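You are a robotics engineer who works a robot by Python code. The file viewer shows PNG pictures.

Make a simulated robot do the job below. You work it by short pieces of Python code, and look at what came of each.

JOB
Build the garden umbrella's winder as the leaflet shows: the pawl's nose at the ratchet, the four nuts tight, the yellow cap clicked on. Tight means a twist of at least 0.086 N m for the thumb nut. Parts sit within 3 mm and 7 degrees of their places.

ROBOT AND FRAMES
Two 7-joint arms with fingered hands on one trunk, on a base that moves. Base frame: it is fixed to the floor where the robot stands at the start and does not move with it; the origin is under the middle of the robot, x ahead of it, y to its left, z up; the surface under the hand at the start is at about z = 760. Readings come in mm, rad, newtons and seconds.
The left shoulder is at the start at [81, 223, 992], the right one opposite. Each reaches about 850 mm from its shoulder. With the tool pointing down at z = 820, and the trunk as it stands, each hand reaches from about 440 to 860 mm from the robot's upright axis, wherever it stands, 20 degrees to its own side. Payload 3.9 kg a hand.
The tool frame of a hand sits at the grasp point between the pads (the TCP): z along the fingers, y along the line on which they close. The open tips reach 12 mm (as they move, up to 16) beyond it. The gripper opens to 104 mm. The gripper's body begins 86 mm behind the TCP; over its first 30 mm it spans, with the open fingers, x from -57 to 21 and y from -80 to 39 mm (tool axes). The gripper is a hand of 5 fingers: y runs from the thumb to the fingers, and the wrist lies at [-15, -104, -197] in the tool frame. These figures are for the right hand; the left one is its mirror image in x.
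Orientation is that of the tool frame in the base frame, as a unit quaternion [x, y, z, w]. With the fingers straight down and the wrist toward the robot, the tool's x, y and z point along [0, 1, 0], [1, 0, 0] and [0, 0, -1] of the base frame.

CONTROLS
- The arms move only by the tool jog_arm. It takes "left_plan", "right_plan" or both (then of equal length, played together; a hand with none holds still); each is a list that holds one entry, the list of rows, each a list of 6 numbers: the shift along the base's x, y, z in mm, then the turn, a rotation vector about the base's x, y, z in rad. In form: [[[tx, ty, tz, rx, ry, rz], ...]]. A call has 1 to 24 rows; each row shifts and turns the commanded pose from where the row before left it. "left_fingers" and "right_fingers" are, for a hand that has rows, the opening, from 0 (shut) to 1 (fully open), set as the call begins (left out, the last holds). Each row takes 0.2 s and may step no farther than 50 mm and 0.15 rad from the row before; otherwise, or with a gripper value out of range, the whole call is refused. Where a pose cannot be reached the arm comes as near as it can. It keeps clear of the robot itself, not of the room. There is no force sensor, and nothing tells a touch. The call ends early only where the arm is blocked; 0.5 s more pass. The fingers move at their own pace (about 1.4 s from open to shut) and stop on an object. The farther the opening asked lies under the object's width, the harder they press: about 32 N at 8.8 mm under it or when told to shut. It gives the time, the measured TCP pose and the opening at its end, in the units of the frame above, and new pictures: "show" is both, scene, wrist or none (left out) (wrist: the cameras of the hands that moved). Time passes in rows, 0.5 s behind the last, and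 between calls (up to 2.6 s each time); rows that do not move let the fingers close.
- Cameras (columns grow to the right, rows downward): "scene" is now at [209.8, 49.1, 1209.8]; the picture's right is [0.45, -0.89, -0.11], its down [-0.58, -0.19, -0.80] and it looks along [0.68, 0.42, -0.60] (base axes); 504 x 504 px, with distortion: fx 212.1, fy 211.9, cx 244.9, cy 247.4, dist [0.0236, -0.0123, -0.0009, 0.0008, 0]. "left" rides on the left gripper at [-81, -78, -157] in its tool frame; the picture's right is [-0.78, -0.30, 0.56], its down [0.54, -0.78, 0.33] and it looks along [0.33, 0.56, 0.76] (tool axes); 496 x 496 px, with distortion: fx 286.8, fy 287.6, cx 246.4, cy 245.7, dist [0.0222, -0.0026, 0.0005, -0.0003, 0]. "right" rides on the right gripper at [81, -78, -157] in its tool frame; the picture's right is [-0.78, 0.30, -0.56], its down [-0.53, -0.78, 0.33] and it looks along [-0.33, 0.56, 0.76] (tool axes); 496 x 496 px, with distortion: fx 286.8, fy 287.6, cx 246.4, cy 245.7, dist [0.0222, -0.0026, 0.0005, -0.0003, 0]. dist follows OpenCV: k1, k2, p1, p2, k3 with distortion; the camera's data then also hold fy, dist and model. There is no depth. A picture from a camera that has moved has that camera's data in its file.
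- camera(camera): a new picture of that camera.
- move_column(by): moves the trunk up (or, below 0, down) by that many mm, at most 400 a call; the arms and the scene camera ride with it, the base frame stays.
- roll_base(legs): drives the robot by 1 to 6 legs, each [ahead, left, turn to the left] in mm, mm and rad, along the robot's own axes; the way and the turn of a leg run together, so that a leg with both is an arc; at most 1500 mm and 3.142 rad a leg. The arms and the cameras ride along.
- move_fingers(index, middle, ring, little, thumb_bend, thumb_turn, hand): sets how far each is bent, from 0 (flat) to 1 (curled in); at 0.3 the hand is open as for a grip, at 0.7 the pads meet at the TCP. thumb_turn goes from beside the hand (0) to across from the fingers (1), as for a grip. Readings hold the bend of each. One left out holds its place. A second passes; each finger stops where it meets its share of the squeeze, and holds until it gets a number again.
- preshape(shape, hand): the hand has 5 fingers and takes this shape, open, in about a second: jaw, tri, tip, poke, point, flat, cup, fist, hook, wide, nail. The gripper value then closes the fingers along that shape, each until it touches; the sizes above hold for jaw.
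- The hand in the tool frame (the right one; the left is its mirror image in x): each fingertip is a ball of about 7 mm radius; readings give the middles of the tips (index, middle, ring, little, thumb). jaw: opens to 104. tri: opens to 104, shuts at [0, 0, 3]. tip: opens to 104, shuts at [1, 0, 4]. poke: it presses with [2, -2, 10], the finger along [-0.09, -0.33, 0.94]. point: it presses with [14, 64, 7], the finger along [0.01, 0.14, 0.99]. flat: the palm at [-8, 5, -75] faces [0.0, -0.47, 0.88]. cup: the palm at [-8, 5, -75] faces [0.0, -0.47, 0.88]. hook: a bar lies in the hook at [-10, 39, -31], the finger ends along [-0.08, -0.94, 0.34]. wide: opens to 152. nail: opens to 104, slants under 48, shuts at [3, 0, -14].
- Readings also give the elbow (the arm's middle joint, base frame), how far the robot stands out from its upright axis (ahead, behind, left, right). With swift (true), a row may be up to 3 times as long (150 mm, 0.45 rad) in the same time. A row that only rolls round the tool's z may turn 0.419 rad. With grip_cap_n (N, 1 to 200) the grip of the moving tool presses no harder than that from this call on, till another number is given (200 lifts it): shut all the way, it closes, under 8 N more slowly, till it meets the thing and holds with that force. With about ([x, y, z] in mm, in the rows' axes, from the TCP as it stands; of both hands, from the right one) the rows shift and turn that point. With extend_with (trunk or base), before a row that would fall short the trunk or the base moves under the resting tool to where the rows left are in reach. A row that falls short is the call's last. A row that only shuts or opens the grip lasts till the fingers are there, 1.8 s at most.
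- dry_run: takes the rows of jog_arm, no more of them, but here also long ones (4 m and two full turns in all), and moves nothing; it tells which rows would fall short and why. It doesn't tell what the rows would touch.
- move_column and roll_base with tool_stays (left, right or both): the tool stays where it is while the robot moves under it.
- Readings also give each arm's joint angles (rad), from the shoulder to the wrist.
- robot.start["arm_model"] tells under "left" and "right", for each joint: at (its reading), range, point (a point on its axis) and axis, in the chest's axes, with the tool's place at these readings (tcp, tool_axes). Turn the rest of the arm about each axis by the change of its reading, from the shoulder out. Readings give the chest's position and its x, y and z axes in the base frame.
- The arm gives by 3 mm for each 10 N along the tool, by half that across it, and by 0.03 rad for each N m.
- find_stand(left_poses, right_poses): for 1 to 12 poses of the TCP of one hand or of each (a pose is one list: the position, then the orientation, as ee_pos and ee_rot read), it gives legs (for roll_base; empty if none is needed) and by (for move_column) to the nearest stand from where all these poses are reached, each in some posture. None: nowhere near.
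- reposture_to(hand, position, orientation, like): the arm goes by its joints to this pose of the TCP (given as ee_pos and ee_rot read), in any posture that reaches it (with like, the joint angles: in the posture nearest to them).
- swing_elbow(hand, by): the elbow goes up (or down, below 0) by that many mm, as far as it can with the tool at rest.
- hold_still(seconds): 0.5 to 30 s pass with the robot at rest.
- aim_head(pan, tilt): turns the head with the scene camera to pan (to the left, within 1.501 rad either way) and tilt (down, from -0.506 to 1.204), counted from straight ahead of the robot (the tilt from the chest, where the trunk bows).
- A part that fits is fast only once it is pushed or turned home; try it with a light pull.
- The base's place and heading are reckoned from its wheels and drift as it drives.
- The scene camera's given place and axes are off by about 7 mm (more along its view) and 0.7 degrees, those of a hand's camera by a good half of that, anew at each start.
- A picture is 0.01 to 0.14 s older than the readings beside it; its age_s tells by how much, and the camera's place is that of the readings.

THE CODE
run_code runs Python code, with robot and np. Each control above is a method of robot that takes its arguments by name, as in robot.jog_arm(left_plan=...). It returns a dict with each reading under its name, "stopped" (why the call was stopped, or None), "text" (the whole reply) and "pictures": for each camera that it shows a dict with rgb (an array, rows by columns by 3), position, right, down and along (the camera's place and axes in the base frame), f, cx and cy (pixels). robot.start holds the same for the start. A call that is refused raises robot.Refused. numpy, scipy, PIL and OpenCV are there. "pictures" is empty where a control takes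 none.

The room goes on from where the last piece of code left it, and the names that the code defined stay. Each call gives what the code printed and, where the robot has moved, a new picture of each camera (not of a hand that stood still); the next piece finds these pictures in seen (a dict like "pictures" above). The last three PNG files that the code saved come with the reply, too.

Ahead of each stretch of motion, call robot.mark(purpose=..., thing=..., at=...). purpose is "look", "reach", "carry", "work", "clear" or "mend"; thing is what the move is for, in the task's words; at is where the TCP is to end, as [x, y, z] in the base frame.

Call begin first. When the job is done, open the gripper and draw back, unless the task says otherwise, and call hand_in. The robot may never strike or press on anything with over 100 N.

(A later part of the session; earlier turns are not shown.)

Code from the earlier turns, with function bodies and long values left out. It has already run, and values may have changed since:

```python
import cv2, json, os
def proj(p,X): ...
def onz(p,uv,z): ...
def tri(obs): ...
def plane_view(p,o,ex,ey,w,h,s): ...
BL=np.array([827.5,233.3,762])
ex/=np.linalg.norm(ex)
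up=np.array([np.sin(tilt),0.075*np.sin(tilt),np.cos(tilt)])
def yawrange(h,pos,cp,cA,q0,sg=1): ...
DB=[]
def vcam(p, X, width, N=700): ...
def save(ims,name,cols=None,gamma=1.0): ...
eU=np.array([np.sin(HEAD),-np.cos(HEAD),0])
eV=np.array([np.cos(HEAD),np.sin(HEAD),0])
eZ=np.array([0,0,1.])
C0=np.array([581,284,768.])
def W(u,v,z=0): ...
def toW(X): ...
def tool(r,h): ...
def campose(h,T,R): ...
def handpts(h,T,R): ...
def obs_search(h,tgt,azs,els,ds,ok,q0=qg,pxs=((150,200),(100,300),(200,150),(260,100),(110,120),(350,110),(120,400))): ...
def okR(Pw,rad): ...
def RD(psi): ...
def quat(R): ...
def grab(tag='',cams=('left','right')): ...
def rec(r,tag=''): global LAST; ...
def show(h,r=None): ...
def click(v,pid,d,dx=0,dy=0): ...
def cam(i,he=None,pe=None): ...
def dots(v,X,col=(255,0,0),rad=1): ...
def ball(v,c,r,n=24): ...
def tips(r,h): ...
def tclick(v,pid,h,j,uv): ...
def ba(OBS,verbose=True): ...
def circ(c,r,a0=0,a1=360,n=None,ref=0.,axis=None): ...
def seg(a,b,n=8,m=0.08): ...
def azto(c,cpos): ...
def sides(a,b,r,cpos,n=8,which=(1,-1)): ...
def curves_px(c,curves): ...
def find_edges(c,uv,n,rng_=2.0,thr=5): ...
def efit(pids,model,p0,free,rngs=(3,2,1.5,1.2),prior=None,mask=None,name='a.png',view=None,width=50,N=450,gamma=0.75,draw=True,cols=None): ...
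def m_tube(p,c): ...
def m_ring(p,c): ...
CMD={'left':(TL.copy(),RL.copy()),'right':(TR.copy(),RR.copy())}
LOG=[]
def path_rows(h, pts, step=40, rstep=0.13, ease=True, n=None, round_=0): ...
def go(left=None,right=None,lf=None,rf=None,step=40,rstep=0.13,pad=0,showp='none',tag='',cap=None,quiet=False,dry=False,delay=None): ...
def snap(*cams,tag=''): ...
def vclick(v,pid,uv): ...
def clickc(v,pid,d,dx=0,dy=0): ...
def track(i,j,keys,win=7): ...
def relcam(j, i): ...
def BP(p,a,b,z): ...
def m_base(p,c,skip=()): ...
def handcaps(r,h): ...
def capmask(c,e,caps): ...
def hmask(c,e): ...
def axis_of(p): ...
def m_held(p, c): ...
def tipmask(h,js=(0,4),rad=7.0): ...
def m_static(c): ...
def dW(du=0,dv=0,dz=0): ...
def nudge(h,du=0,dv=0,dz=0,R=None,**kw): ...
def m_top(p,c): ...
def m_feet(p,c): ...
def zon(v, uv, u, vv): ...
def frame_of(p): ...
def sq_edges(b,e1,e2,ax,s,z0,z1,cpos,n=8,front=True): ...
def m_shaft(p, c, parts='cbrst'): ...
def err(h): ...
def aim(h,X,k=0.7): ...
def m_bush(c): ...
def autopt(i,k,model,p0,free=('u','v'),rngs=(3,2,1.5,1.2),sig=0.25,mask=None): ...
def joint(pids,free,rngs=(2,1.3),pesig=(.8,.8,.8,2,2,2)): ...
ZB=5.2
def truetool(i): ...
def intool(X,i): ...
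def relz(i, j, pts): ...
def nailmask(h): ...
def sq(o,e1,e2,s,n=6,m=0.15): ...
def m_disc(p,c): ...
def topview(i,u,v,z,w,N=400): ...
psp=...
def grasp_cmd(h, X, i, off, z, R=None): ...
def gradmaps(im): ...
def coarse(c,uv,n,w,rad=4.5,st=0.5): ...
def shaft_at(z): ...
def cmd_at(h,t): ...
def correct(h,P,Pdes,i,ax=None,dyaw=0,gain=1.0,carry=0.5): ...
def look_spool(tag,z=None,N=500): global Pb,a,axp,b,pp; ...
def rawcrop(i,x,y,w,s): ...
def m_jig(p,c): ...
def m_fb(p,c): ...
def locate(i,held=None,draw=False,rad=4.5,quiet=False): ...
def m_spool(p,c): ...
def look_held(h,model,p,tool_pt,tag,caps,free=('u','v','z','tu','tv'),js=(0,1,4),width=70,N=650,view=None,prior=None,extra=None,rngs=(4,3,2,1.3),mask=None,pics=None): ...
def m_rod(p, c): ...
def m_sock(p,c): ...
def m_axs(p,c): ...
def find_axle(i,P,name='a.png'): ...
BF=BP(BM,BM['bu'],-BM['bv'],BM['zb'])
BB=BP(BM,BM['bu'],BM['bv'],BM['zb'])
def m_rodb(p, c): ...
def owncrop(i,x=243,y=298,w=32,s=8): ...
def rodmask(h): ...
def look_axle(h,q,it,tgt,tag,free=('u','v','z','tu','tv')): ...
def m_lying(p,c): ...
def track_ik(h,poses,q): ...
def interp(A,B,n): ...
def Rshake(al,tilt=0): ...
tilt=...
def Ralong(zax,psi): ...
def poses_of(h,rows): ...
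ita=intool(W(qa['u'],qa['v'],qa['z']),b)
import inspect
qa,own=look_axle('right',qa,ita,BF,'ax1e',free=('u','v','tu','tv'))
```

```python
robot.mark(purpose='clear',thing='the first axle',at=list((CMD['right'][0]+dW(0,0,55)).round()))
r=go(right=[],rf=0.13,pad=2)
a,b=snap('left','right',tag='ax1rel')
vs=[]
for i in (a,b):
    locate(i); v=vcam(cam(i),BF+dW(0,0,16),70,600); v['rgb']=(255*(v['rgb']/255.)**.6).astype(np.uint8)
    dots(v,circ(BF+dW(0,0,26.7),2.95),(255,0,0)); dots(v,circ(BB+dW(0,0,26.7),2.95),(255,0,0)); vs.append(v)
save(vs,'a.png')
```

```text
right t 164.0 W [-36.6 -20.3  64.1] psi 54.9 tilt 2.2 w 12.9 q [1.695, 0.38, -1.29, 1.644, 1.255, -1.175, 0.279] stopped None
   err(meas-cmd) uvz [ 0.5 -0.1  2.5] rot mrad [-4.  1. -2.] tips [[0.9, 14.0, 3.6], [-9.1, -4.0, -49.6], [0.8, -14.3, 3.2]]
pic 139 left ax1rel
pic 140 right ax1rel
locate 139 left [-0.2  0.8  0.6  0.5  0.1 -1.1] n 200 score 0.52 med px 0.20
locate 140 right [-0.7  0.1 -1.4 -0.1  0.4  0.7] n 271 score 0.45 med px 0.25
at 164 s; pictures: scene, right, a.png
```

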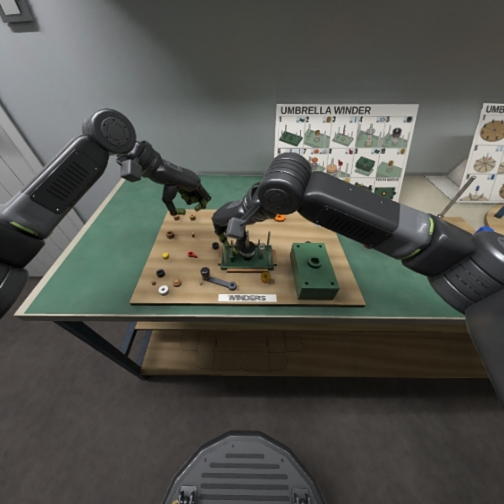

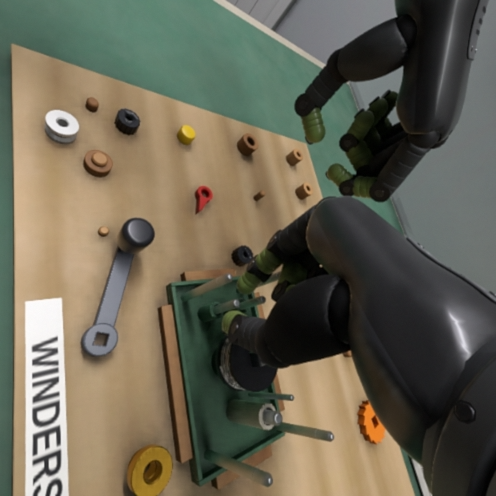

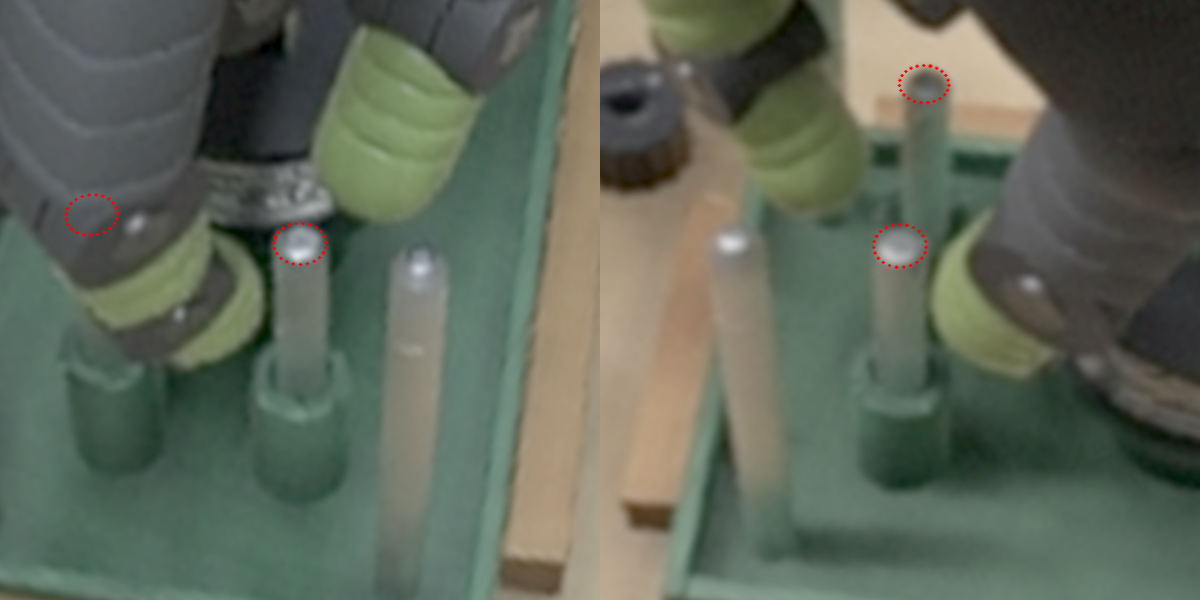

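```python
for i,d in enumerate(DB):
    r_=d['read']; h=d['cam']
    s=''
    if h in('left','right'):
        T,R=tool(r_,h); s=str(toW(T).round(0))+' psi %.0f'%np.degrees(np.arctan2(-(R[:,1]@eU),R[:,1]@eV))
    print(i,h,d.get('tag'),s,end=' | ')
print()
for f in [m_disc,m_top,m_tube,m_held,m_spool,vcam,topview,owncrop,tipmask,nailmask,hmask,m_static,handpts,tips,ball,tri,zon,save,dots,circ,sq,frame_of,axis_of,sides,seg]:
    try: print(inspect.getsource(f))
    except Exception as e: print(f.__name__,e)
```

```text
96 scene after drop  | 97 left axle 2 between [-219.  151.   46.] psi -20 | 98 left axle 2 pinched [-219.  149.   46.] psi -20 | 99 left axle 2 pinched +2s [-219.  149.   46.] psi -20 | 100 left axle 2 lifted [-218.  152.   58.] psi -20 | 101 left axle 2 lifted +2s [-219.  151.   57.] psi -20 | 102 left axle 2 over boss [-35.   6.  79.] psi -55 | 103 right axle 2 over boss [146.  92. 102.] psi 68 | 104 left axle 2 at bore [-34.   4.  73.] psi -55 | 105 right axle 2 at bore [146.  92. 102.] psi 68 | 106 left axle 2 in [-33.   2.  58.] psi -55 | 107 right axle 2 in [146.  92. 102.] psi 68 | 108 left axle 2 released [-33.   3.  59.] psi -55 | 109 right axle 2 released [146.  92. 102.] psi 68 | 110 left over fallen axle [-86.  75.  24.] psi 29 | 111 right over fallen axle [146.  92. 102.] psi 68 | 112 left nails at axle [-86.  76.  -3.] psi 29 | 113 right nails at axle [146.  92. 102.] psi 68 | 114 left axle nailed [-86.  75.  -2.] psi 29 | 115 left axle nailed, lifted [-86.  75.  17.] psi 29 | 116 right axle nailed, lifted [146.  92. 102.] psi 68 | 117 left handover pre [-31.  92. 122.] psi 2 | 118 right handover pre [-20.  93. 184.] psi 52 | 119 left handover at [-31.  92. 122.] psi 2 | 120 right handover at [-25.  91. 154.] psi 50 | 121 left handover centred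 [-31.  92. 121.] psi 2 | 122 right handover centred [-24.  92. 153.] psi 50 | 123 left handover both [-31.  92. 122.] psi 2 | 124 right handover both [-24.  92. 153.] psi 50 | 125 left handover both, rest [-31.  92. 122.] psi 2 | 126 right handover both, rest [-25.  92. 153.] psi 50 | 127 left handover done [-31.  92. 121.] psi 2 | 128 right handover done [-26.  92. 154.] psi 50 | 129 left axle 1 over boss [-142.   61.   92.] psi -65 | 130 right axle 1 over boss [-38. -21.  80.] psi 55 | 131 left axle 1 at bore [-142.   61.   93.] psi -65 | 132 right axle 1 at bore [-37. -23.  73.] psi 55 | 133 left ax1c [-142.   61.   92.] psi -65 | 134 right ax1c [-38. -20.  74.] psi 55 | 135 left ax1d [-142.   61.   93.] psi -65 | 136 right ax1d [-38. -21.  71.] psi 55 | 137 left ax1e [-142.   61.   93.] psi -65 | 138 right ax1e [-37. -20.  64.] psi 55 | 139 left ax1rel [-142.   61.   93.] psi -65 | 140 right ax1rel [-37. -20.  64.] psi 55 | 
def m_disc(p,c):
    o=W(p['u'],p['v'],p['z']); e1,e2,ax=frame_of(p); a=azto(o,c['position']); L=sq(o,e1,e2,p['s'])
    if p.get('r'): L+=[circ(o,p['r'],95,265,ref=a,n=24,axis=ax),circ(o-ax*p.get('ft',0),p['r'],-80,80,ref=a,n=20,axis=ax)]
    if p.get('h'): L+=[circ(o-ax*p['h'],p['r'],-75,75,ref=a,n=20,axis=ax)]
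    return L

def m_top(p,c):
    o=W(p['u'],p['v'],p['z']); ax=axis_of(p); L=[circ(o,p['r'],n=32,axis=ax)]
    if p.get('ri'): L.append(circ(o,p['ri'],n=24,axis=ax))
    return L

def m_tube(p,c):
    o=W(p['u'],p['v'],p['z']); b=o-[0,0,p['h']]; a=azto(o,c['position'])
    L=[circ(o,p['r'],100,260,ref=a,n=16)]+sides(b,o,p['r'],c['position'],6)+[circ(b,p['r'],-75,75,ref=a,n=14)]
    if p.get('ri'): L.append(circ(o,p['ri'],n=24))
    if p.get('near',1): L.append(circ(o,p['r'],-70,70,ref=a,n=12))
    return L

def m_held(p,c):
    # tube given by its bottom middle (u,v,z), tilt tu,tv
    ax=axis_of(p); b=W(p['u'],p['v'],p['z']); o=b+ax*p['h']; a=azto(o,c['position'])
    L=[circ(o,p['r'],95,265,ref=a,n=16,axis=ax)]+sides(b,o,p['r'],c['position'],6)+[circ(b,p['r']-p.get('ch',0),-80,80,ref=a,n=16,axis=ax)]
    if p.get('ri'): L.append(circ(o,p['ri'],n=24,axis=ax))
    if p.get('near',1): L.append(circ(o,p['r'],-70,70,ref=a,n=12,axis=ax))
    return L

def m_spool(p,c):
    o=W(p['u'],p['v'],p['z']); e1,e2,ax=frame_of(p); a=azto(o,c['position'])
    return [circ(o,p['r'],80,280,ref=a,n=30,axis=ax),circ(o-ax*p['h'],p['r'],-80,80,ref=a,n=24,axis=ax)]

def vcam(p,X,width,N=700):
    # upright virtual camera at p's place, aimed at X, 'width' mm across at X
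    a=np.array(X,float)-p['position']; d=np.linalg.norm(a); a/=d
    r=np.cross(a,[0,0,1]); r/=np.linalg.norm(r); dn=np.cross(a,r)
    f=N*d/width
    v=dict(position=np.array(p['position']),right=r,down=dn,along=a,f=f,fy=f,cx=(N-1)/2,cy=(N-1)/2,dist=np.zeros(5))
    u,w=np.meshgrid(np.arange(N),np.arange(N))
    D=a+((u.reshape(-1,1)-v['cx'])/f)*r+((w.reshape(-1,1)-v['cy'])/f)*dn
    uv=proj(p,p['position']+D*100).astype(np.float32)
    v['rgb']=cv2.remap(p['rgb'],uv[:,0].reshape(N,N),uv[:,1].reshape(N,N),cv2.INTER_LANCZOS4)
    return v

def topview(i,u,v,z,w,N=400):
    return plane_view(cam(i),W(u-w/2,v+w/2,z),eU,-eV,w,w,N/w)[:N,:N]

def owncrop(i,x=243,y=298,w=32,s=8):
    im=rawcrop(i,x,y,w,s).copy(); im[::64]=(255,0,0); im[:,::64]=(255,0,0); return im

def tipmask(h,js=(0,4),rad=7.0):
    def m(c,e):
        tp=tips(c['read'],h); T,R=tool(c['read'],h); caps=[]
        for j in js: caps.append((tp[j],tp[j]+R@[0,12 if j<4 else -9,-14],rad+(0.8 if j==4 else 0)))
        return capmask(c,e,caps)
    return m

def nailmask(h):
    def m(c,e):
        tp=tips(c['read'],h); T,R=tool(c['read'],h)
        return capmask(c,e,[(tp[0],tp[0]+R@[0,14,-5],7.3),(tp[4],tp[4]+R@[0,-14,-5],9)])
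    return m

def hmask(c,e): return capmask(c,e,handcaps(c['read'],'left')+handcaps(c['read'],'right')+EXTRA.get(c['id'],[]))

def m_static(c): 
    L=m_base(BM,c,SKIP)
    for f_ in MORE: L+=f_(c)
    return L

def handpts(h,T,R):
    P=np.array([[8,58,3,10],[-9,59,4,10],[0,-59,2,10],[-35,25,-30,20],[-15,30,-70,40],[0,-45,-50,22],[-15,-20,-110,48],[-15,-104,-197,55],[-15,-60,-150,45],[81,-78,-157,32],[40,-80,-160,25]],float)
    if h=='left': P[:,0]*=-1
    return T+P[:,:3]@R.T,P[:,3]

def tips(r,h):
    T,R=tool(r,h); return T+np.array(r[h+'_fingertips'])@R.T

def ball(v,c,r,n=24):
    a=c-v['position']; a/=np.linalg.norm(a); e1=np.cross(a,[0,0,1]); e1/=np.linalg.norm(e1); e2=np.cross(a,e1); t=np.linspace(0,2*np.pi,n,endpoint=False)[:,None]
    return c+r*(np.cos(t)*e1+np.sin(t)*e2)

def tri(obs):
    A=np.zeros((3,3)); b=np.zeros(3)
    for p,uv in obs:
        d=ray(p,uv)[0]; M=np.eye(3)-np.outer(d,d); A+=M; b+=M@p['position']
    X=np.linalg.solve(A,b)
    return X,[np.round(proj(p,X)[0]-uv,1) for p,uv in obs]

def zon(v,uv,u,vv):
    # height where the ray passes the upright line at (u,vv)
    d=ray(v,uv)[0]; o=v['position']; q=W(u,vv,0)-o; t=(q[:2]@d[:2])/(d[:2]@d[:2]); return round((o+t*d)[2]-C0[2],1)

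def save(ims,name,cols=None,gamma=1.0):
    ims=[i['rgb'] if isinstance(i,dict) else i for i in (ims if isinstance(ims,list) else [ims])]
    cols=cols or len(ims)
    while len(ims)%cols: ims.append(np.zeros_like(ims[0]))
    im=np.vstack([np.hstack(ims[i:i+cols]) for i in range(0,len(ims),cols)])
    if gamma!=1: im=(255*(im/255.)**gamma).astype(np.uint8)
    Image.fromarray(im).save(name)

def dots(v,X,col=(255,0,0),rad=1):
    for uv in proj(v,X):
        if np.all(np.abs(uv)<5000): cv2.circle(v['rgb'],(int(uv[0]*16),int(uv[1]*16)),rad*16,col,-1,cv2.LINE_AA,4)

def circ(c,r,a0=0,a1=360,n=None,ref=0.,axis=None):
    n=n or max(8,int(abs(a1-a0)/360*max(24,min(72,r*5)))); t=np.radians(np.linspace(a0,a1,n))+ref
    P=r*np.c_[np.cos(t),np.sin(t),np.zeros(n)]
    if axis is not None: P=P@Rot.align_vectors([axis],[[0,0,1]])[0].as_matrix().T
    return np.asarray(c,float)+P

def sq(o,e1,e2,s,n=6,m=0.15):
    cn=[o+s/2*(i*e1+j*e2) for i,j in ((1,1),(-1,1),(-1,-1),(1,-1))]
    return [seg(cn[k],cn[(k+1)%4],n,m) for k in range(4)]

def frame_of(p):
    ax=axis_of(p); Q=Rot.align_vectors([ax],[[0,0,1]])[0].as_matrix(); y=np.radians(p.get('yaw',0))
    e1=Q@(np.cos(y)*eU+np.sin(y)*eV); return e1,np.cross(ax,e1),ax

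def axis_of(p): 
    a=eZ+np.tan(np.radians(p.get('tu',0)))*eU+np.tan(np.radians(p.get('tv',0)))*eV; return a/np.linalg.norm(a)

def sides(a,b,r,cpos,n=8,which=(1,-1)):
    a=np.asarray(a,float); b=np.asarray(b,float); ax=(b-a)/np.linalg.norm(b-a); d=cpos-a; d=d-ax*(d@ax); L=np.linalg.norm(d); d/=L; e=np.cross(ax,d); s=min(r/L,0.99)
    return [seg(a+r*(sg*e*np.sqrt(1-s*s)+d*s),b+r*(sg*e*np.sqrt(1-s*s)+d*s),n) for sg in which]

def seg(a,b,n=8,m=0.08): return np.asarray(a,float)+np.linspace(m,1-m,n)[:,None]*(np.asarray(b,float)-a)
at 164 s; pictures: none, as the robot has not moved
```

```python
for i,d in enumerate(DB[:97]):
    r_=d['read']; h=d['cam']
    s=''
    if h in('left','right'):
        T,R=tool(r_,h); s=str(toW(T).round(0))+' %.0f'%np.degrees(np.arctan2(-(R[:,1]@eU),R[:,1]@eV))
    print(i,h[0],d.get('tag'),s,end=' | ')
print()
seen_=set()
for h,c,r_ in LOG:
    tp=r_[h+'_fingertips']
    if tp[1][2]>-5:
        k=(h,str(tp))
        if k not in seen_:
            seen_.add(k); print(h,round(r_['time'],1) if 'time' in r_ else '',[x for x in r_ if 'open' in x or 'width' in x][:0],tp)
import os; print(os.getcwd(),sorted(os.listdir('.')))
```

```text
0 s start  | 1 r start [ 249. -114.  230.] -8 | 2 l start [-222. -183.  289.] -8 | 3 s stand  | 4 s head  | 5 r stand [-18. -83. 230.] 0 | 6 l stand [-478. -216.  288.] -0 | 7 r rwait [174.  70.  99.] 55 | 8 s rwait  | 9 l lmid [-60.  30. 150.] -25 | 10 s lmid  | 11 l pre bush [ 28. 102.  51.] -15 | 12 r pre bush [175.  70. 101.] 55 | 13 l bush again [ 28. 102.  51.] -15 | 14 r bush again [175.  70. 101.] 55 | 15 l bush rest [ 28. 102.  51.] -15 | 16 r bush rest [175.  70. 101.] 55 | 17 l pre bush 2 [-27. 156.  40.] -15 | 18 r pre bush 2 [175.  70. 101.] 55 | 19 l bush gripped [-25. 160.  18.] -15 | 20 r bush gripped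 [175.  70. 101.] 55 | 21 l bush gripped rest [-25. 160.  18.] -15 | 22 r bush gripped rest [175.  70. 101.] 55 | 23 l bush over ring [ 2. -6. 44.] -15 | 24 r bush over ring [175.  70. 101.] 55 | 25 l bush at mouth [ 2. -8. 32.] -15 | 26 r bush at mouth [175.  70. 101.] 55 | 27 l bush in [ 1. -9. 28.] -15 | 28 r bush in [176.  71.  99.] 55 | 29 l bush released [ -0. -10.  26.] -15 | 30 r bush released [176.  71.  99.] 55 | 31 l pre shaft [-221.   70.  114.] 0 | 32 r pre shaft [176.  71. 100.] 55 | 33 l shaft between [-221.   70.   84.] 0 | 34 l shaft over bush [  3.  -9. 116.] 1 | 35 r shaft over bush [177.  69. 100.] 55 | 36 l shaft at mouth [  2.  -8. 107.] 4 | 37 r shaft at mouth [177.  69. 100.] 55 | 38 l shaft entering [ -1.  -9. 105.] 4 | 39 r shaft entering [177.  69. 100.] 55 | 40 l shaft down [-0. -9. 88.] 4 | 41 r shaft down [177.  69. 100.] 55 | 42 l pre washer [-147.  108.   76.] -80 | 43 r pre washer [176.  69. 100.] 55 | 44 l washer between [-148.  107.   23.] -80 | 45 r washer between [176.  69. 100.] 55 | 46 l nails down [-147.  110.   -1.] -83 | 47 r nails down [176.  69. 100.] 55 | 48 l nails down 2 [-147.  110.   -3.] -83 | 49 l nails down 3 [-146.  109.   -3.] -83 | 50 l washer shut [-145.  109.   -2.] -83 | 51 l washer lifted [-145.  110.   19.] -83 | 52 r washer lifted [175.  70. 100.] 55 | 53 l washer lifted rest [-145.  110.   19.] -83 | 54 r washer lifted rest [175.  70. 100.] 55 | 55 l washer over shaft [  0.  -9. 103.] -12 | 56 r washer over shaft [175.  70. 100.] 55 | 57 l washer on shaft [ 0. -9. 54.] -12 | 58 r washer on shaft [175.  70. 100.] 55 | 59 l washer past shoulder [ 2. -9. 41.] -12 | 60 l washer released [ 1. -9. 41.] -12 | 61 r washer released [175.  70. 100.] 55 | 62 l pre spool [-154.   70.   96.] -65 | 63 r pre spool [122.  49.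  51.] 100 | 64 l spool gripped [-153.   71.   95.] -65 | 65 r spool gripped [120.  49.  18.] 100 | 66 l spool over shaft [-154.   72.   94.] -65 | 67 r spool over shaft [ -0. -11. 122.] -3 | 68 l spool on tip [-154.   72.   94.] -65 | 69 r spool on tip [  6. -11.  99.] -3 | 70 l spool at round step [-154.   72.   94.] -65 | 71 r spool at round step [  3. -10.  94.] -3 | 72 l spool at round step, rest [-154.   72.   94.] -65 | 73 r spool at round step, rest [  3. -10.  94.] -3 | 74 l spool at round step, again [-154.   72.   94.] -65 | 75 r spool at round step, again [  3. -10.  94.] -3 | 76 l spool above square [-154.   72.   94.] -65 | 77 r spool above square [ 4. -9. 73.] -3 | 78 l spool down [-154.   72.   94.] -65 | 79 r spool down [ 2. -9. 42.] -3 | 80 l spool released [-154.   72.   94.] -65 | 81 r spool released [ 2. -9. 41.] -3 | 82 l pre sleeve [-152.   69.   65.] -45 | 83 r pre sleeve [176. 104. 100.] 55 | 84 l sleeve gripped [-152.   70.   42.] -45 | 85 l sleeve over post [ 38.  -8. 103.] 0 | 86 r sleeve over post [147.  91. 102.] 68 | 87 l sleeve at post [ 37. -10.  98.] -0 | 88 r sleeve at post [146.  91. 102.] 68 | 89 l sleeve released [38. -9. 76.] -0 | 90 r sleeve released [146.  91. 102.] 68 | 91 l pre axle [-168.  150.   74.] 0 | 92 r pre axle [146.  92. 102.] 68 | 93 l axle between [-169.  150.   51.] 0 | 94 l axle over boss [-38. -20.  85.] 6 | 95 r axle over boss [146.  92. 102.] 68 | 96 s after drop  | 
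left  [] [[-8.4, 23.4, 3.6], [8.4, 25.8, 3.0], [25.6, -8.0, -56.7], [37.3, -9.3, -62.1], [0.3, -25.0, 2.4]]
left  [] [[-9.3, 24.5, 3.7], [8.7, 25.9, 3.6], [25.6, -8.0, -56.7], [37.3, -9.3, -62.1], [-0.1, -27.9, 2.8]]
left  [] [[-10.4, 8.0, 6.7], [8.2, 9.6, 4.0], [25.3, -7.3, -55.9], [35.7, -8.1, -62.5], [0.4, -15.8, 3.3]]
left  [] [[-10.6, 7.7, 4.1], [7.9, 9.2, 4.3], [25.0, -3.8, -65.3], [37.6, -5.4, -70.0], [-0.2, -15.0, 3.2]]
left  [] [[-10.6, 7.7, 4.1], [9.9, 7.7, 3.3], [25.0, -3.8, -65.3], [37.6, -5.4, -70.0], [0.2, -14.2, 2.8]]
left  [] [[-10.1, 8.0, 5.0], [9.9, 7.7, 3.3], [25.0, -3.8, -65.3], [37.6, -5.4, -70.0], [0.2, -14.2, 2.8]]
left  [] [[-9.6, 19.9, 3.7], [8.9, 20.3, 3.8], [25.8, -6.8, -57.0], [36.5, -6.8, -64.2], [-0.4, -21.1, 2.9]]
left  [] [[-8.3, 19.4, 3.9], [8.9, 20.3, 3.8], [25.0, -6.6, -54.8], [35.0, -7.3, -62.6], [-0.4, -21.1, 2.9]]
right  [] [[8.9, 31.7, 4.4], [-8.9, 32.0, 4.2], [-25.4, -6.4, -54.9], [-37.4, -8.2, -62.5], [0.5, -34.3, 2.9]]
right  [] [[10.3, 23.9, 4.5], [-8.8, 22.6, 2.8], [-25.5, -6.8, -60.3], [-36.7, -8.8, -66.4], [0.1, -25.5, 2.9]]
right  [] [[9.0, 22.9, 4.4], [-8.8, 22.6, 2.8], [-25.7, -4.0, -66.8], [-37.4, -4.0, -70.1], [1.3, -24.8, 2.8]]
right  [] [[9.0, 22.9, 4.4], [-9.0, 22.9, 4.0], [-25.7, -4.0, -66.8], [-37.4, -4.0, -70.1], [1.3, -24.8, 2.8]]
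right  [] [[9.0, 22.9, 4.4], [-9.0, 22.9, 4.0], [-25.7, -4.0, -66.8], [-37.4, -4.0, -70.1], [0.3, -26.4, 2.7]]
right  [] [[9.0, 22.9, 4.4], [-9.0, 22.9, 4.0], [-25.7, -4.0, -66.8], [-37.4, -4.0, -70.1], [0.8, -25.7, 3.6]]
right  [] [[8.5, 33.2, 4.2], [-9.0, 32.9, 4.1], [-24.0, -6.4, -63.0], [-36.7, -6.1, -67.9], [1.3, -33.9, 2.2]]
left  [] [[-7.8, 22.4, 3.5], [8.7, 22.0, 4.1], [24.7, -7.2, -54.8], [36.1, -8.5, -61.5], [-0.4, -23.9, 2.1]]
right  [] [[8.5, 33.2, 4.2], [-9.0, 32.9, 4.1], [-24.2, -7.1, -54.2], [-35.9, -9.4, -61.5], [-0.4, -33.6, 3.1]]
left  [] [[-8.9, 9.8, 4.3], [8.6, 8.5, 4.2], [24.9, -8.1, -56.5], [36.2, -8.2, -63.6], [0.1, -12.2, 3.2]]
left  [] [[-8.7, 8.8, 3.8], [8.7, 7.2, 3.7], [25.1, -3.7, -65.7], [37.6, -6.1, -71.2], [0.1, -12.2, 3.2]]
left  [] [[-8.5, 9.1, 4.6], [8.7, 7.2, 3.7], [25.1, -3.7, -65.7], [37.6, -6.1, -71.2], [0.9, -12.8, 4.7]]
left  [] [[-8.6, 7.9, 3.7], [8.7, 7.2, 3.7], [25.1, -3.7, -65.7], [37.6, -6.1, -71.2], [1.8, -11.7, 2.1]]
left  [] [[-8.4, 18.0, 4.4], [9.4, 16.4, 4.1], [24.8, -6.2, -56.2], [37.2, -9.1, -63.2], [-0.1, -18.4, 3.1]]
left  [] [[-8.4, 18.0, 4.4], [9.4, 16.4, 4.1], [25.1, -6.5, -55.6], [37.2, -7.4, -63.1], [-0.1, -18.4, 3.1]]
/workdir/runs/start0 ['.link', '.mark', '.new', '.shown', 'a.png', 'b.png', 'c.png', 'now.json', 'pics', 'printed.txt']
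at 164 s; pictures: none, as the robot has not moved
```

```python
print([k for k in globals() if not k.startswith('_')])
save([DB[i]['rgb'][:496,:496] if 'rgb' in DB[i] else cam(i)['rgb'][:496,:496] for i in (4,6,9,11,17,117)],'a.png',3)
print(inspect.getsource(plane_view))
```

```text
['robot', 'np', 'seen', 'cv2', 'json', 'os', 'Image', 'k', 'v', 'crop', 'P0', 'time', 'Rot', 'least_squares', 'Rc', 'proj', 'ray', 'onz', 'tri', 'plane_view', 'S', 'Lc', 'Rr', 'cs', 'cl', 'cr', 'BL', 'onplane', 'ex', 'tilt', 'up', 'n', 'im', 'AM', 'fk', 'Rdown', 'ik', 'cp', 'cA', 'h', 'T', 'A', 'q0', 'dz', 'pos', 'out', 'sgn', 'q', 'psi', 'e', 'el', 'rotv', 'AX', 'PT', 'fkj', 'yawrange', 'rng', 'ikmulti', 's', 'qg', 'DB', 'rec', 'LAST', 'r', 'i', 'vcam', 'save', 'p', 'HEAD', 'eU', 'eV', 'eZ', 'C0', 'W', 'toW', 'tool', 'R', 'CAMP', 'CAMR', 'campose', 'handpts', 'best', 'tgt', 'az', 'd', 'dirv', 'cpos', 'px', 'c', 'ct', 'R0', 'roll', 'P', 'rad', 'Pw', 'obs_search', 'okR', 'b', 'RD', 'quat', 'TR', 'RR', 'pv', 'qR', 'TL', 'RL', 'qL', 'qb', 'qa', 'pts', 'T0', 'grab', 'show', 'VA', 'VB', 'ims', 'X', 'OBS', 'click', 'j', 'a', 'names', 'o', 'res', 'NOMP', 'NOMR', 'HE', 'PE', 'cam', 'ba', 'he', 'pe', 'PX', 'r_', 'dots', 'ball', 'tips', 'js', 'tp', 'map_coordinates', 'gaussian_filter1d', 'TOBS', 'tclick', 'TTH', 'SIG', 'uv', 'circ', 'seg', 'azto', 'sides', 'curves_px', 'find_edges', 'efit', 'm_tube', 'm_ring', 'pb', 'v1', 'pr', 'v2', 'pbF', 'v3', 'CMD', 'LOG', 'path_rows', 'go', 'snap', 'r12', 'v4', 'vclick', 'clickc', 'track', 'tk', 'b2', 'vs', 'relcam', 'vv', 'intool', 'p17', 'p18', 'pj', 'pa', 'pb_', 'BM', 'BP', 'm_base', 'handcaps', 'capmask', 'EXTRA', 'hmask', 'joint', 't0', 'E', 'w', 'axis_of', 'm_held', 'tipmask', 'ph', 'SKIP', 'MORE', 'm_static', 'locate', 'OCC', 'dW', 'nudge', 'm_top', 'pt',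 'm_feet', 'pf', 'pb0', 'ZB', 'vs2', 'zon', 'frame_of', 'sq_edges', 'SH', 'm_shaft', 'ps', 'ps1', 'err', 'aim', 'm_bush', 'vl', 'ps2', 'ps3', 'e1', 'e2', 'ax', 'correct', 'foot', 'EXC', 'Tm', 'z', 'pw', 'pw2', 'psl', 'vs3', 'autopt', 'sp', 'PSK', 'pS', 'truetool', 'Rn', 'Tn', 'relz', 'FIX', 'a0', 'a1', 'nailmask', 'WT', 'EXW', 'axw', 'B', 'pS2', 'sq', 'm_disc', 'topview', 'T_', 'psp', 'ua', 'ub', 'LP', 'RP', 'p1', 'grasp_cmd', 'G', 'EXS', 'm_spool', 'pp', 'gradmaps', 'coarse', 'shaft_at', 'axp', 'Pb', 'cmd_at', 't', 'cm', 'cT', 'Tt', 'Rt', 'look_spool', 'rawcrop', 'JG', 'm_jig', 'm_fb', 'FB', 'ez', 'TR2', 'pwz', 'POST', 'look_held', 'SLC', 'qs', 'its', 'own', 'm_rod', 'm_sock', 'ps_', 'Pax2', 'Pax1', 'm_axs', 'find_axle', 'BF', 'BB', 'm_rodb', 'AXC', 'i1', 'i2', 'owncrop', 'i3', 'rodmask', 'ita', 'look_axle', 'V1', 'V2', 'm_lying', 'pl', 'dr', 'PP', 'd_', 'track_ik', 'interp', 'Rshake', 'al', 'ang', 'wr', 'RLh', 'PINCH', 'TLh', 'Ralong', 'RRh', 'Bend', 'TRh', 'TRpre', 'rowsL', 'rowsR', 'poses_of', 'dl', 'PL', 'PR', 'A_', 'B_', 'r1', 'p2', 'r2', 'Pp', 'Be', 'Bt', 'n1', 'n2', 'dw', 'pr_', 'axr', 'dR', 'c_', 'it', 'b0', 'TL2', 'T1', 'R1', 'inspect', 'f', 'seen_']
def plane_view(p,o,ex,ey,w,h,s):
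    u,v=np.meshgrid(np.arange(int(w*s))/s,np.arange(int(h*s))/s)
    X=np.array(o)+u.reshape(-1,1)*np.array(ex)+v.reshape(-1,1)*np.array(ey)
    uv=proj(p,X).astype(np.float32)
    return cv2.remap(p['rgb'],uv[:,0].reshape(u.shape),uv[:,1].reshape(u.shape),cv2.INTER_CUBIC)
at 164 s; pictures: a.png
```

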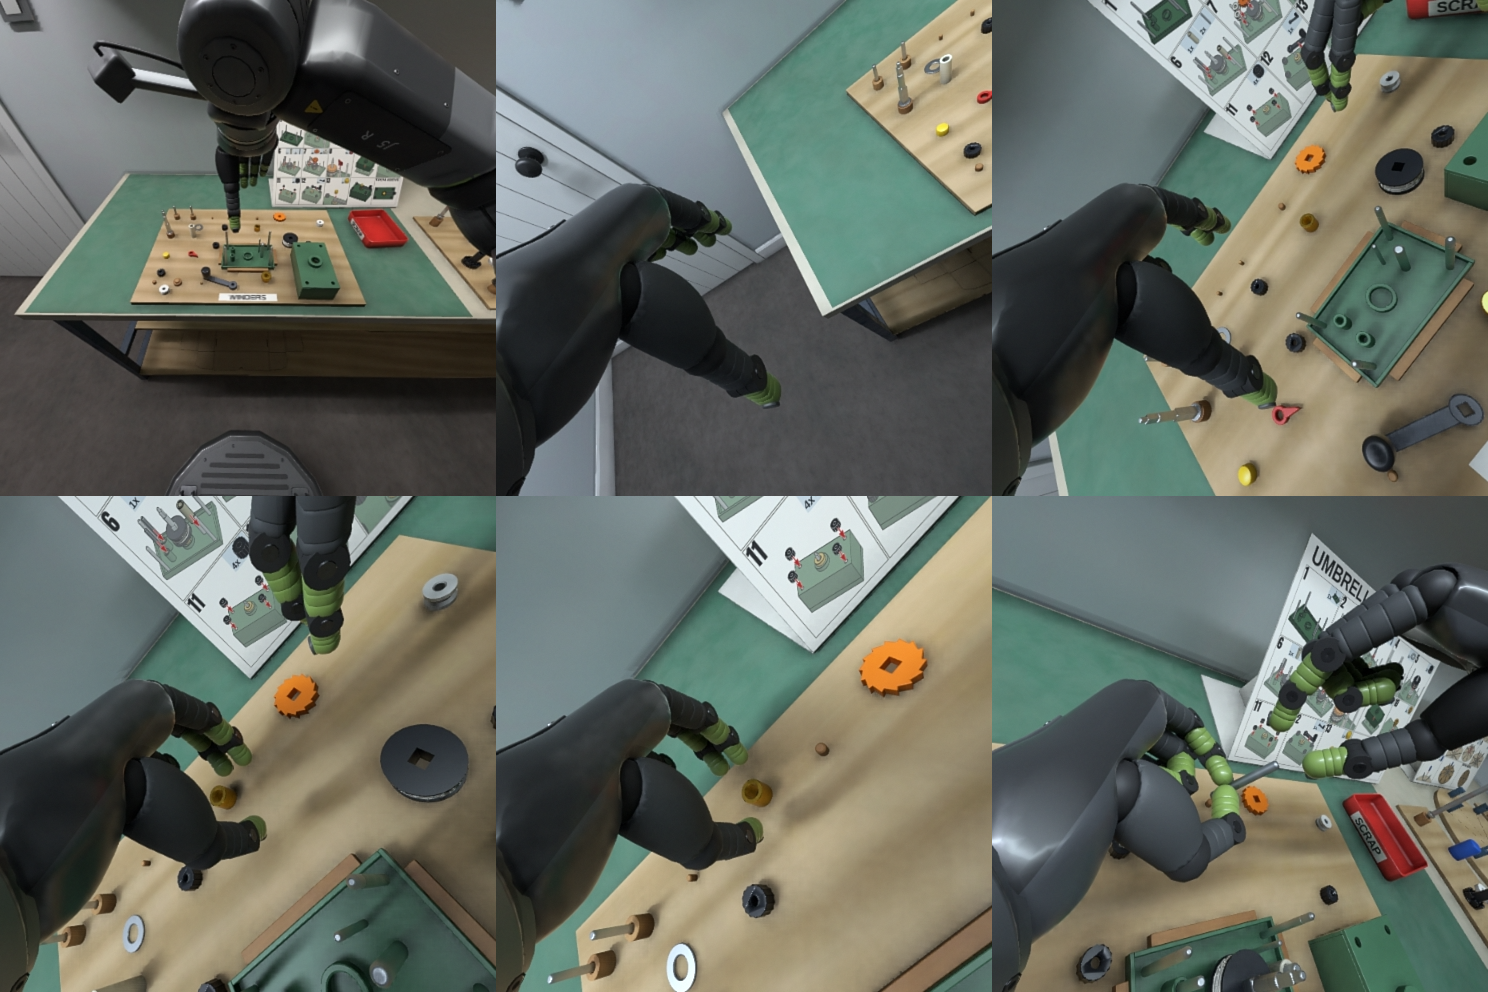

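```python
im=plane_view(cam(140),W(-270,60,8),eU,-eV,280,220,4)
im=im.copy()
for u in range(-260,10,20): cv2.line(im,((u+270)*4,0),((u+270)*4,10),(255,0,0),1); cv2.putText(im,str(u),((u+270)*4-15,22),0,0.35,(0,0,255),1)
for v_ in range(-140,60,20): cv2.line(im,(0,(60-v_)*4),(10,(60-v_)*4),(255,0,0),1); cv2.putText(im,str(v_),(12,(60-v_)*4+4),0,0.35,(0,0,255),1)
save([im],'a.png')
vs=[vcam(cam(i),X,50,400) for i,X in ((140,W(-193,-110,12)),(11,W(212,125,12)),(9,W(212,125,12)),(17,W(101.6,158,9)),(140,W(-150,8,8)),(9,W(-150,8,8)))]
save(vs,'b.png',3,0.8)
```

```text
at 164 s; pictures: a.png, b.png
```

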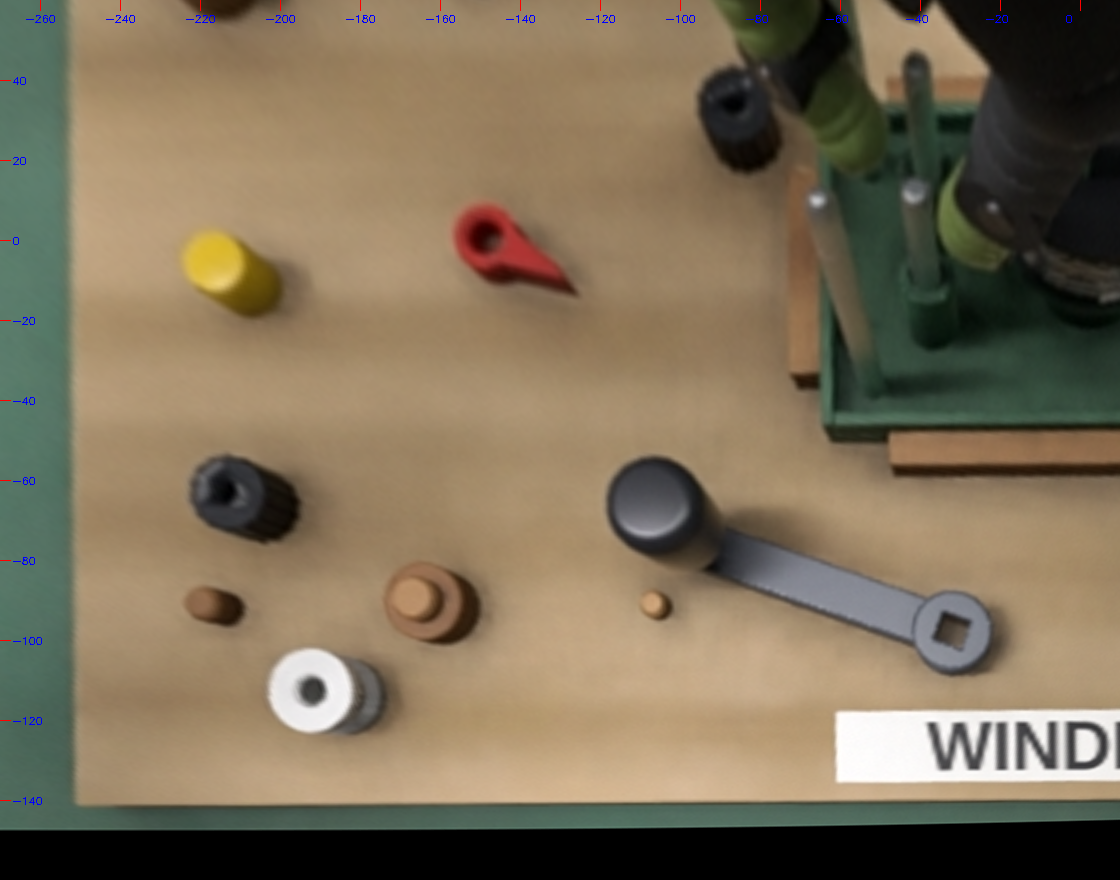

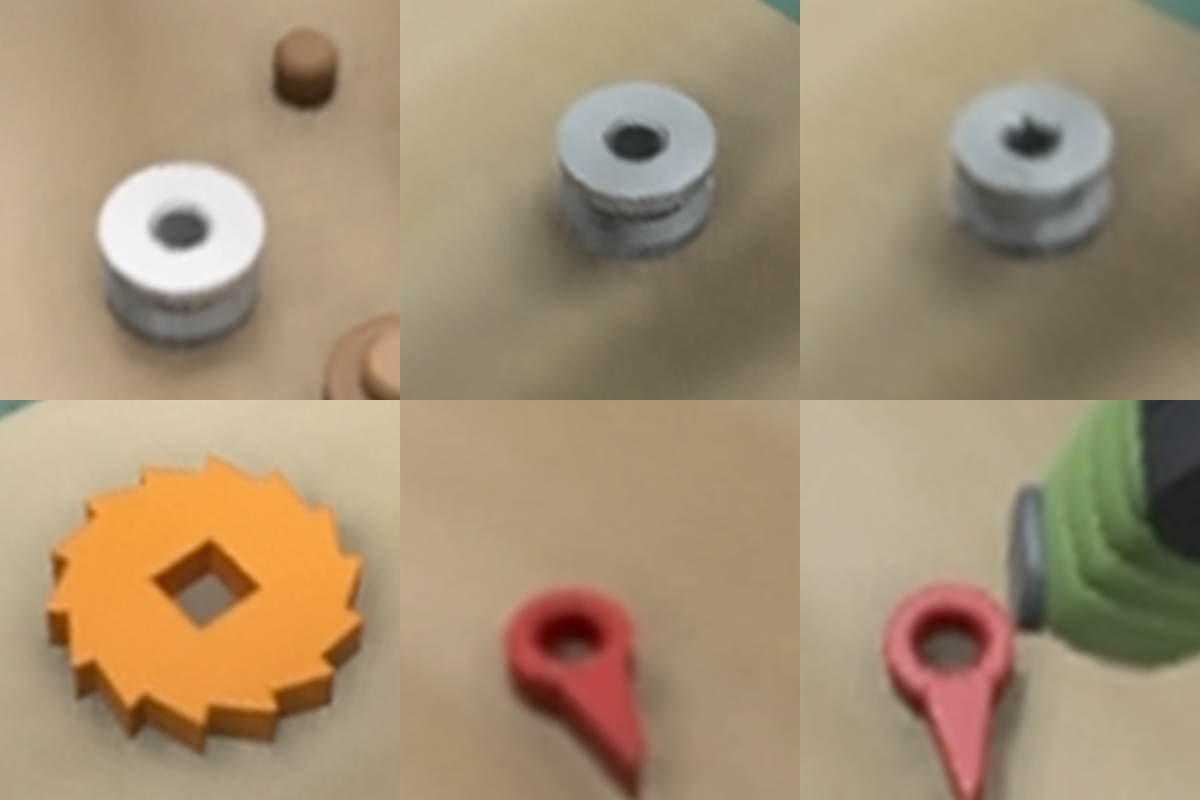

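```python
def m_pul(p,c):
    o=W(p['u'],p['v'],p['z']); ax=axis_of(p); a=azto(o,c['position'])
    return [circ(o,p['r'],85,275,ref=a,n=20,axis=ax),circ(o,p['r'],-70,70,ref=a,n=12,axis=ax),circ(o,p['ri'],n=20,axis=ax),circ(o-ax*p['h'],p['r'],-65,65,ref=a,n=18,axis=ax)]
def vpt(i,X,w,N,uv,z):
    v=vcam(cam(i),X,w,N); return toW(onz(v,uv,C0[2]+z)[0] if np.ndim(onz(v,uv,C0[2]+z))>1 else onz(v,uv,C0[2]+z))
x=vpt(140,W(-193,-110,12),50,400,(180,228),16); y=vpt(11,W(212,125,12),50,400,(236,143),16); y2=vpt(9,W(212,125,12),50,400,(231,139),16); print(x,y,y2)
def m_pul0(p,c): return m_pul(dict(p,h=p['z']-ZB),c)
PuL,v1=efit([140],m_pul0,dict(u=x[0],v=x[1],z=16,r=10.5,ri=3.5),['u','v','z','r','ri'],name=None,width=40)
PuR,v2=efit([11],m_pul0,dict(u=y[0],v=y[1],z=16,r=10.5,ri=3.5),['u','v','z','r','ri'],name=None,width=40)
_,v3=efit([9],m_pul0,dict(u=y2[0],v=y2[1],z=16,r=10.5,ri=3.5),['u','v','z','r','ri'],name=None,width=40)
save(v1+v2+v3,'a.png')
print(psp if 'psp' in globals() else '', [ (k,globals()[k]) for k in ('pr','pr_','pp') if isinstance(globals()[k],dict)])
```

```text
[-185.64964925 -113.70185892   16.        ] [219.44875567 125.99316533  16.        ] [219.74098781 126.56725725  16.        ]
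u=-185.23(0.10) v=-113.69(0.04) z=16.78(0.14) r=10.00(0.04) ri=3.45(0.09) | med res px 0.10
u=219.20(0.10) v=125.78(0.09) z=17.20(0.15) r=9.94(0.05) ri=4.02(0.07) | med res px 0.09
u=219.06(0.14) v=125.90(0.13) z=17.07(0.20) r=9.99(0.08) ri=3.48(0.10) | med res px 0.09
{'u': np.float64(119.28633464253468), 'v': np.float64(48.43870023786865), 'z': np.float64(23.79935504162476), 'yaw': np.float64(13.258800634779865), 's': np.float64(9.564948530909923), 'r': np.float64(20.93575097577843), 'ft': 0, 'h': np.float64(19.513861617301657)} [('pr', {'u': np.float64(2.103529962759259), 'v': np.float64(-9.191580754439869), 'z': np.float64(16.275685040715747), 'r': np.float64(12.350167047545563), 'ri': np.float64(9.818649716007483)}), ('pr_', {'u': np.float64(-21.919513142604178), 'v': np.float64(89.95539316250407), 'z': np.float64(159.11411191605458), 'r': 2.9, 'l': 27, 'tu': np.float64(26.44422950525018), 'tv': np.float64(-1.0440445000024876)}), ('pp', {'u': np.float64(1.3064786054781257), 'v': np.float64(-10.194839914139076), 'z': np.float64(49.272378040957804), 'yaw': np.float64(-2.8744988013891623e-20), 's': np.float64(9.564948530909923), 'r': np.float64(20.93575097577843), 'ft': 0, 'h': 19.3, 'tu': np.float64(-0.7976954659214629), 'tv': np.float64(-0.3677322654100693)})]
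at 164 s; pictures: a.png
```

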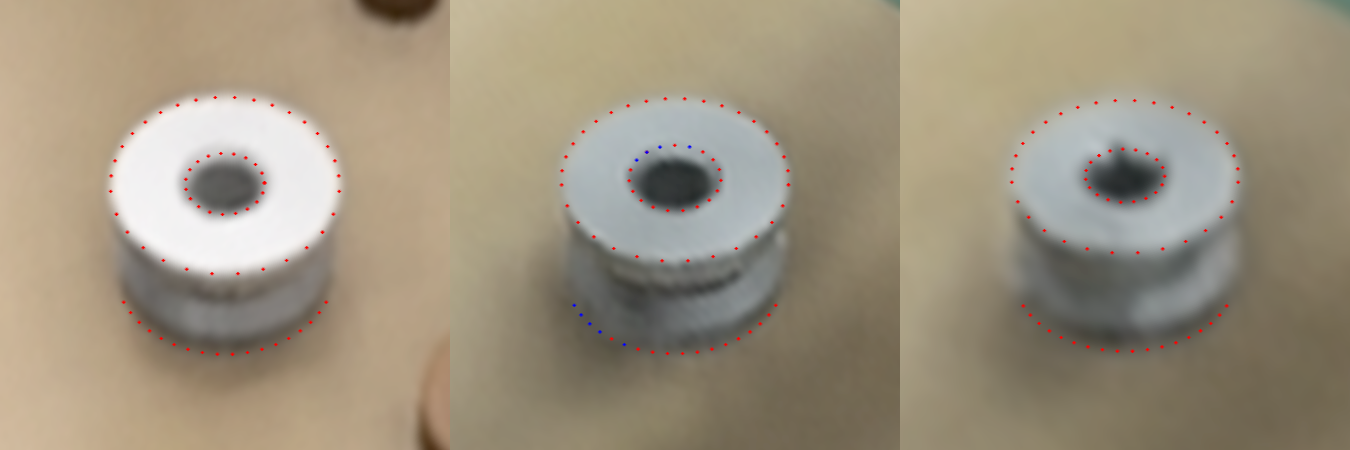

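```python
print(toW(BL),ex@eU,ex@eV,up@eU,up@eV,up@eZ,tilt)
ims=[plane_view(cam(i),BL+up*360-ex*20,ex,-up,460,380,1.5) for i in (4,5,9,117)]
save(ims,'a.png',2)
```

```text
[ 84.60132877 237.01340715  -6.        ] 0.9978791303854709 -0.06509409451813698 0.025420028002396997 0.389683820401535 0.9210609940028851 20
at 164 s; pictures: a.png
```

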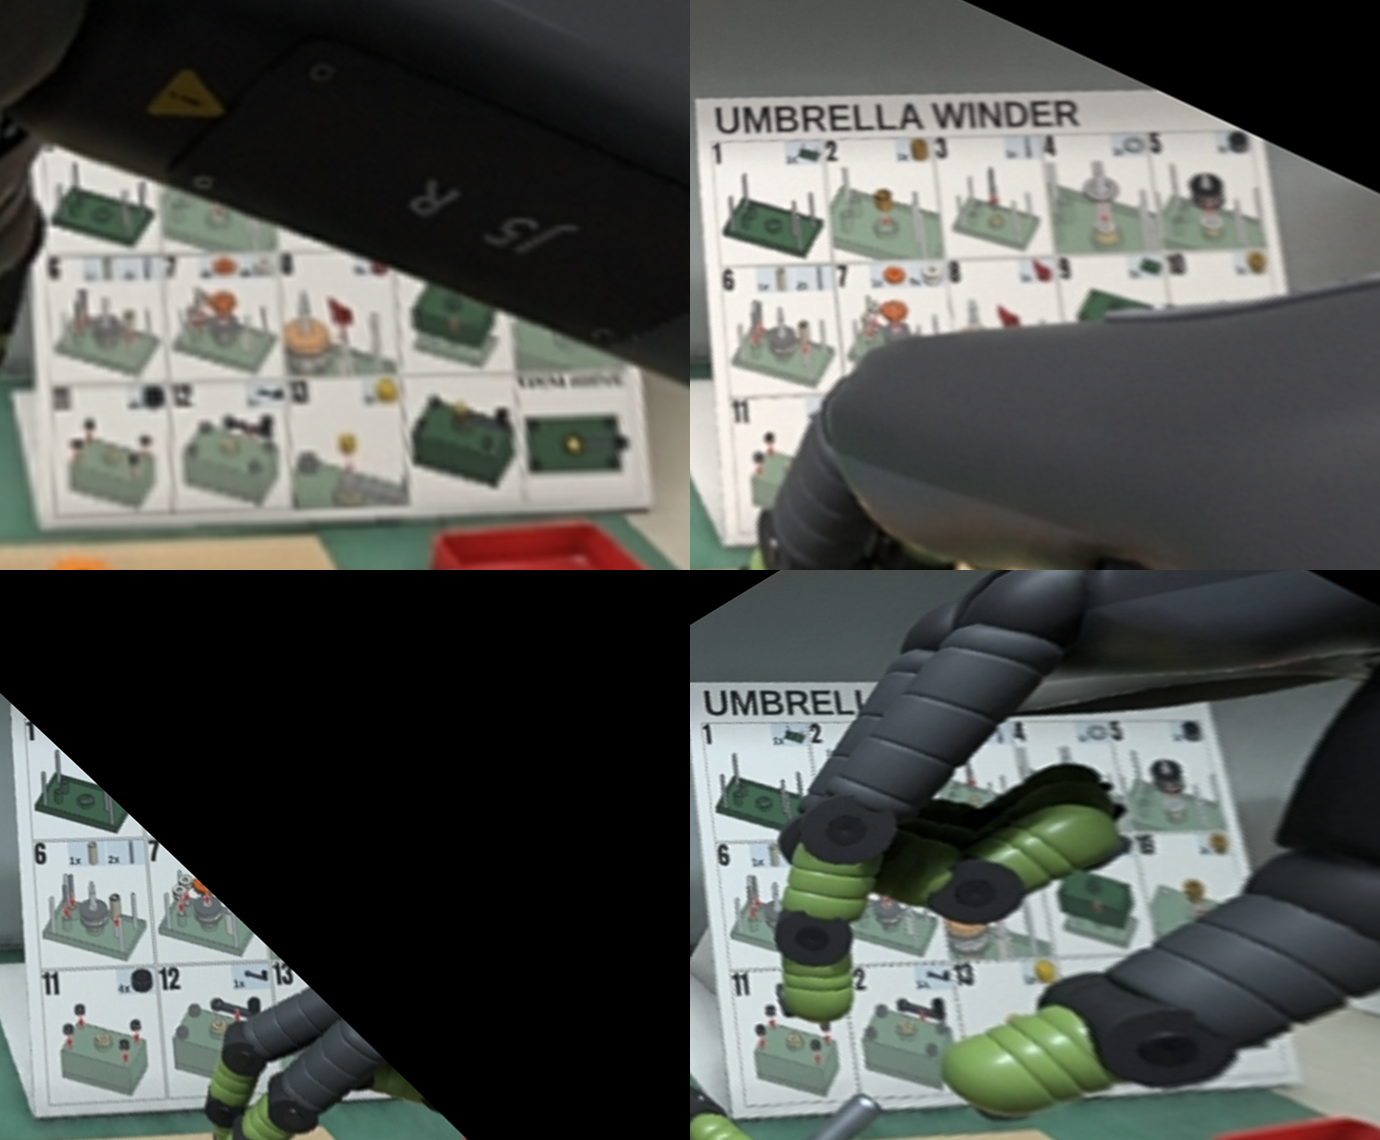

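```python
C8=[BL+ex*a_+up*b_ for a_,b_ in ((167,110),(247,110),(247,175),(167,175))]
im=DB[140]['rgb'].copy()
for k,(psi,z) in enumerate([(p_,z_) for p_ in (0,15,30,45,60) for z_ in (45,80)]):
    c=campose('right',W(219,126,z),RD(psi)); uv=proj(c,np.array(C8)); print(psi,z,uv.round().tolist(),round(cv2.contourArea(uv.astype(np.float32))))
    cv2.polylines(im,[uv.astype(np.int32)],True,(255,0,0) if z==45 else (0,255,255),1)
save([im],'a.png')
qR=np.array(LAST['right_joints'] if 'right_joints' in LAST else 0); print([k for k in LAST if k.startswith('right')])
```

```text
0 45 [[363.0, 159.0], [418.0, 218.0], [495.0, 166.0], [439.0, 93.0]] 8320
0 80 [[330.0, 181.0], [383.0, 232.0], [447.0, 187.0], [393.0, 125.0]] 6279
15 45 [[388.0, 196.0], [440.0, 266.0], [527.0, 225.0], [472.0, 143.0]] 9006
15 80 [[354.0, 213.0], [402.0, 276.0], [474.0, 241.0], [423.0, 168.0]] 6767
30 45 [[410.0, 236.0], [459.0, 320.0], [560.0, 292.0], [503.0, 196.0]] 10541
30 80 [[373.0, 249.0], [416.0, 325.0], [500.0, 301.0], [450.0, 215.0]] 7807
45 45 [[429.0, 280.0], [474.0, 383.0], [595.0, 371.0], [533.0, 254.0]] 13404
45 80 [[388.0, 289.0], [425.0, 381.0], [524.0, 370.0], [474.0, 267.0]] 9671
60 45 [[443.0, 330.0], [483.0, 456.0], [634.0, 471.0], [563.0, 319.0]] 18672
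60 80 [[399.0, 334.0], [428.0, 445.0], [545.0, 456.0], [495.0, 325.0]] 12932
['right_ee_pos', 'right_ee_rot', 'right_gripper_width', 'right_shape', 'right_bend', 'right_fingertips', 'right_joint angles', 'right_elbow', "right joints allow a turn about the tool's z of"]
at 164 s; pictures: a.png
```

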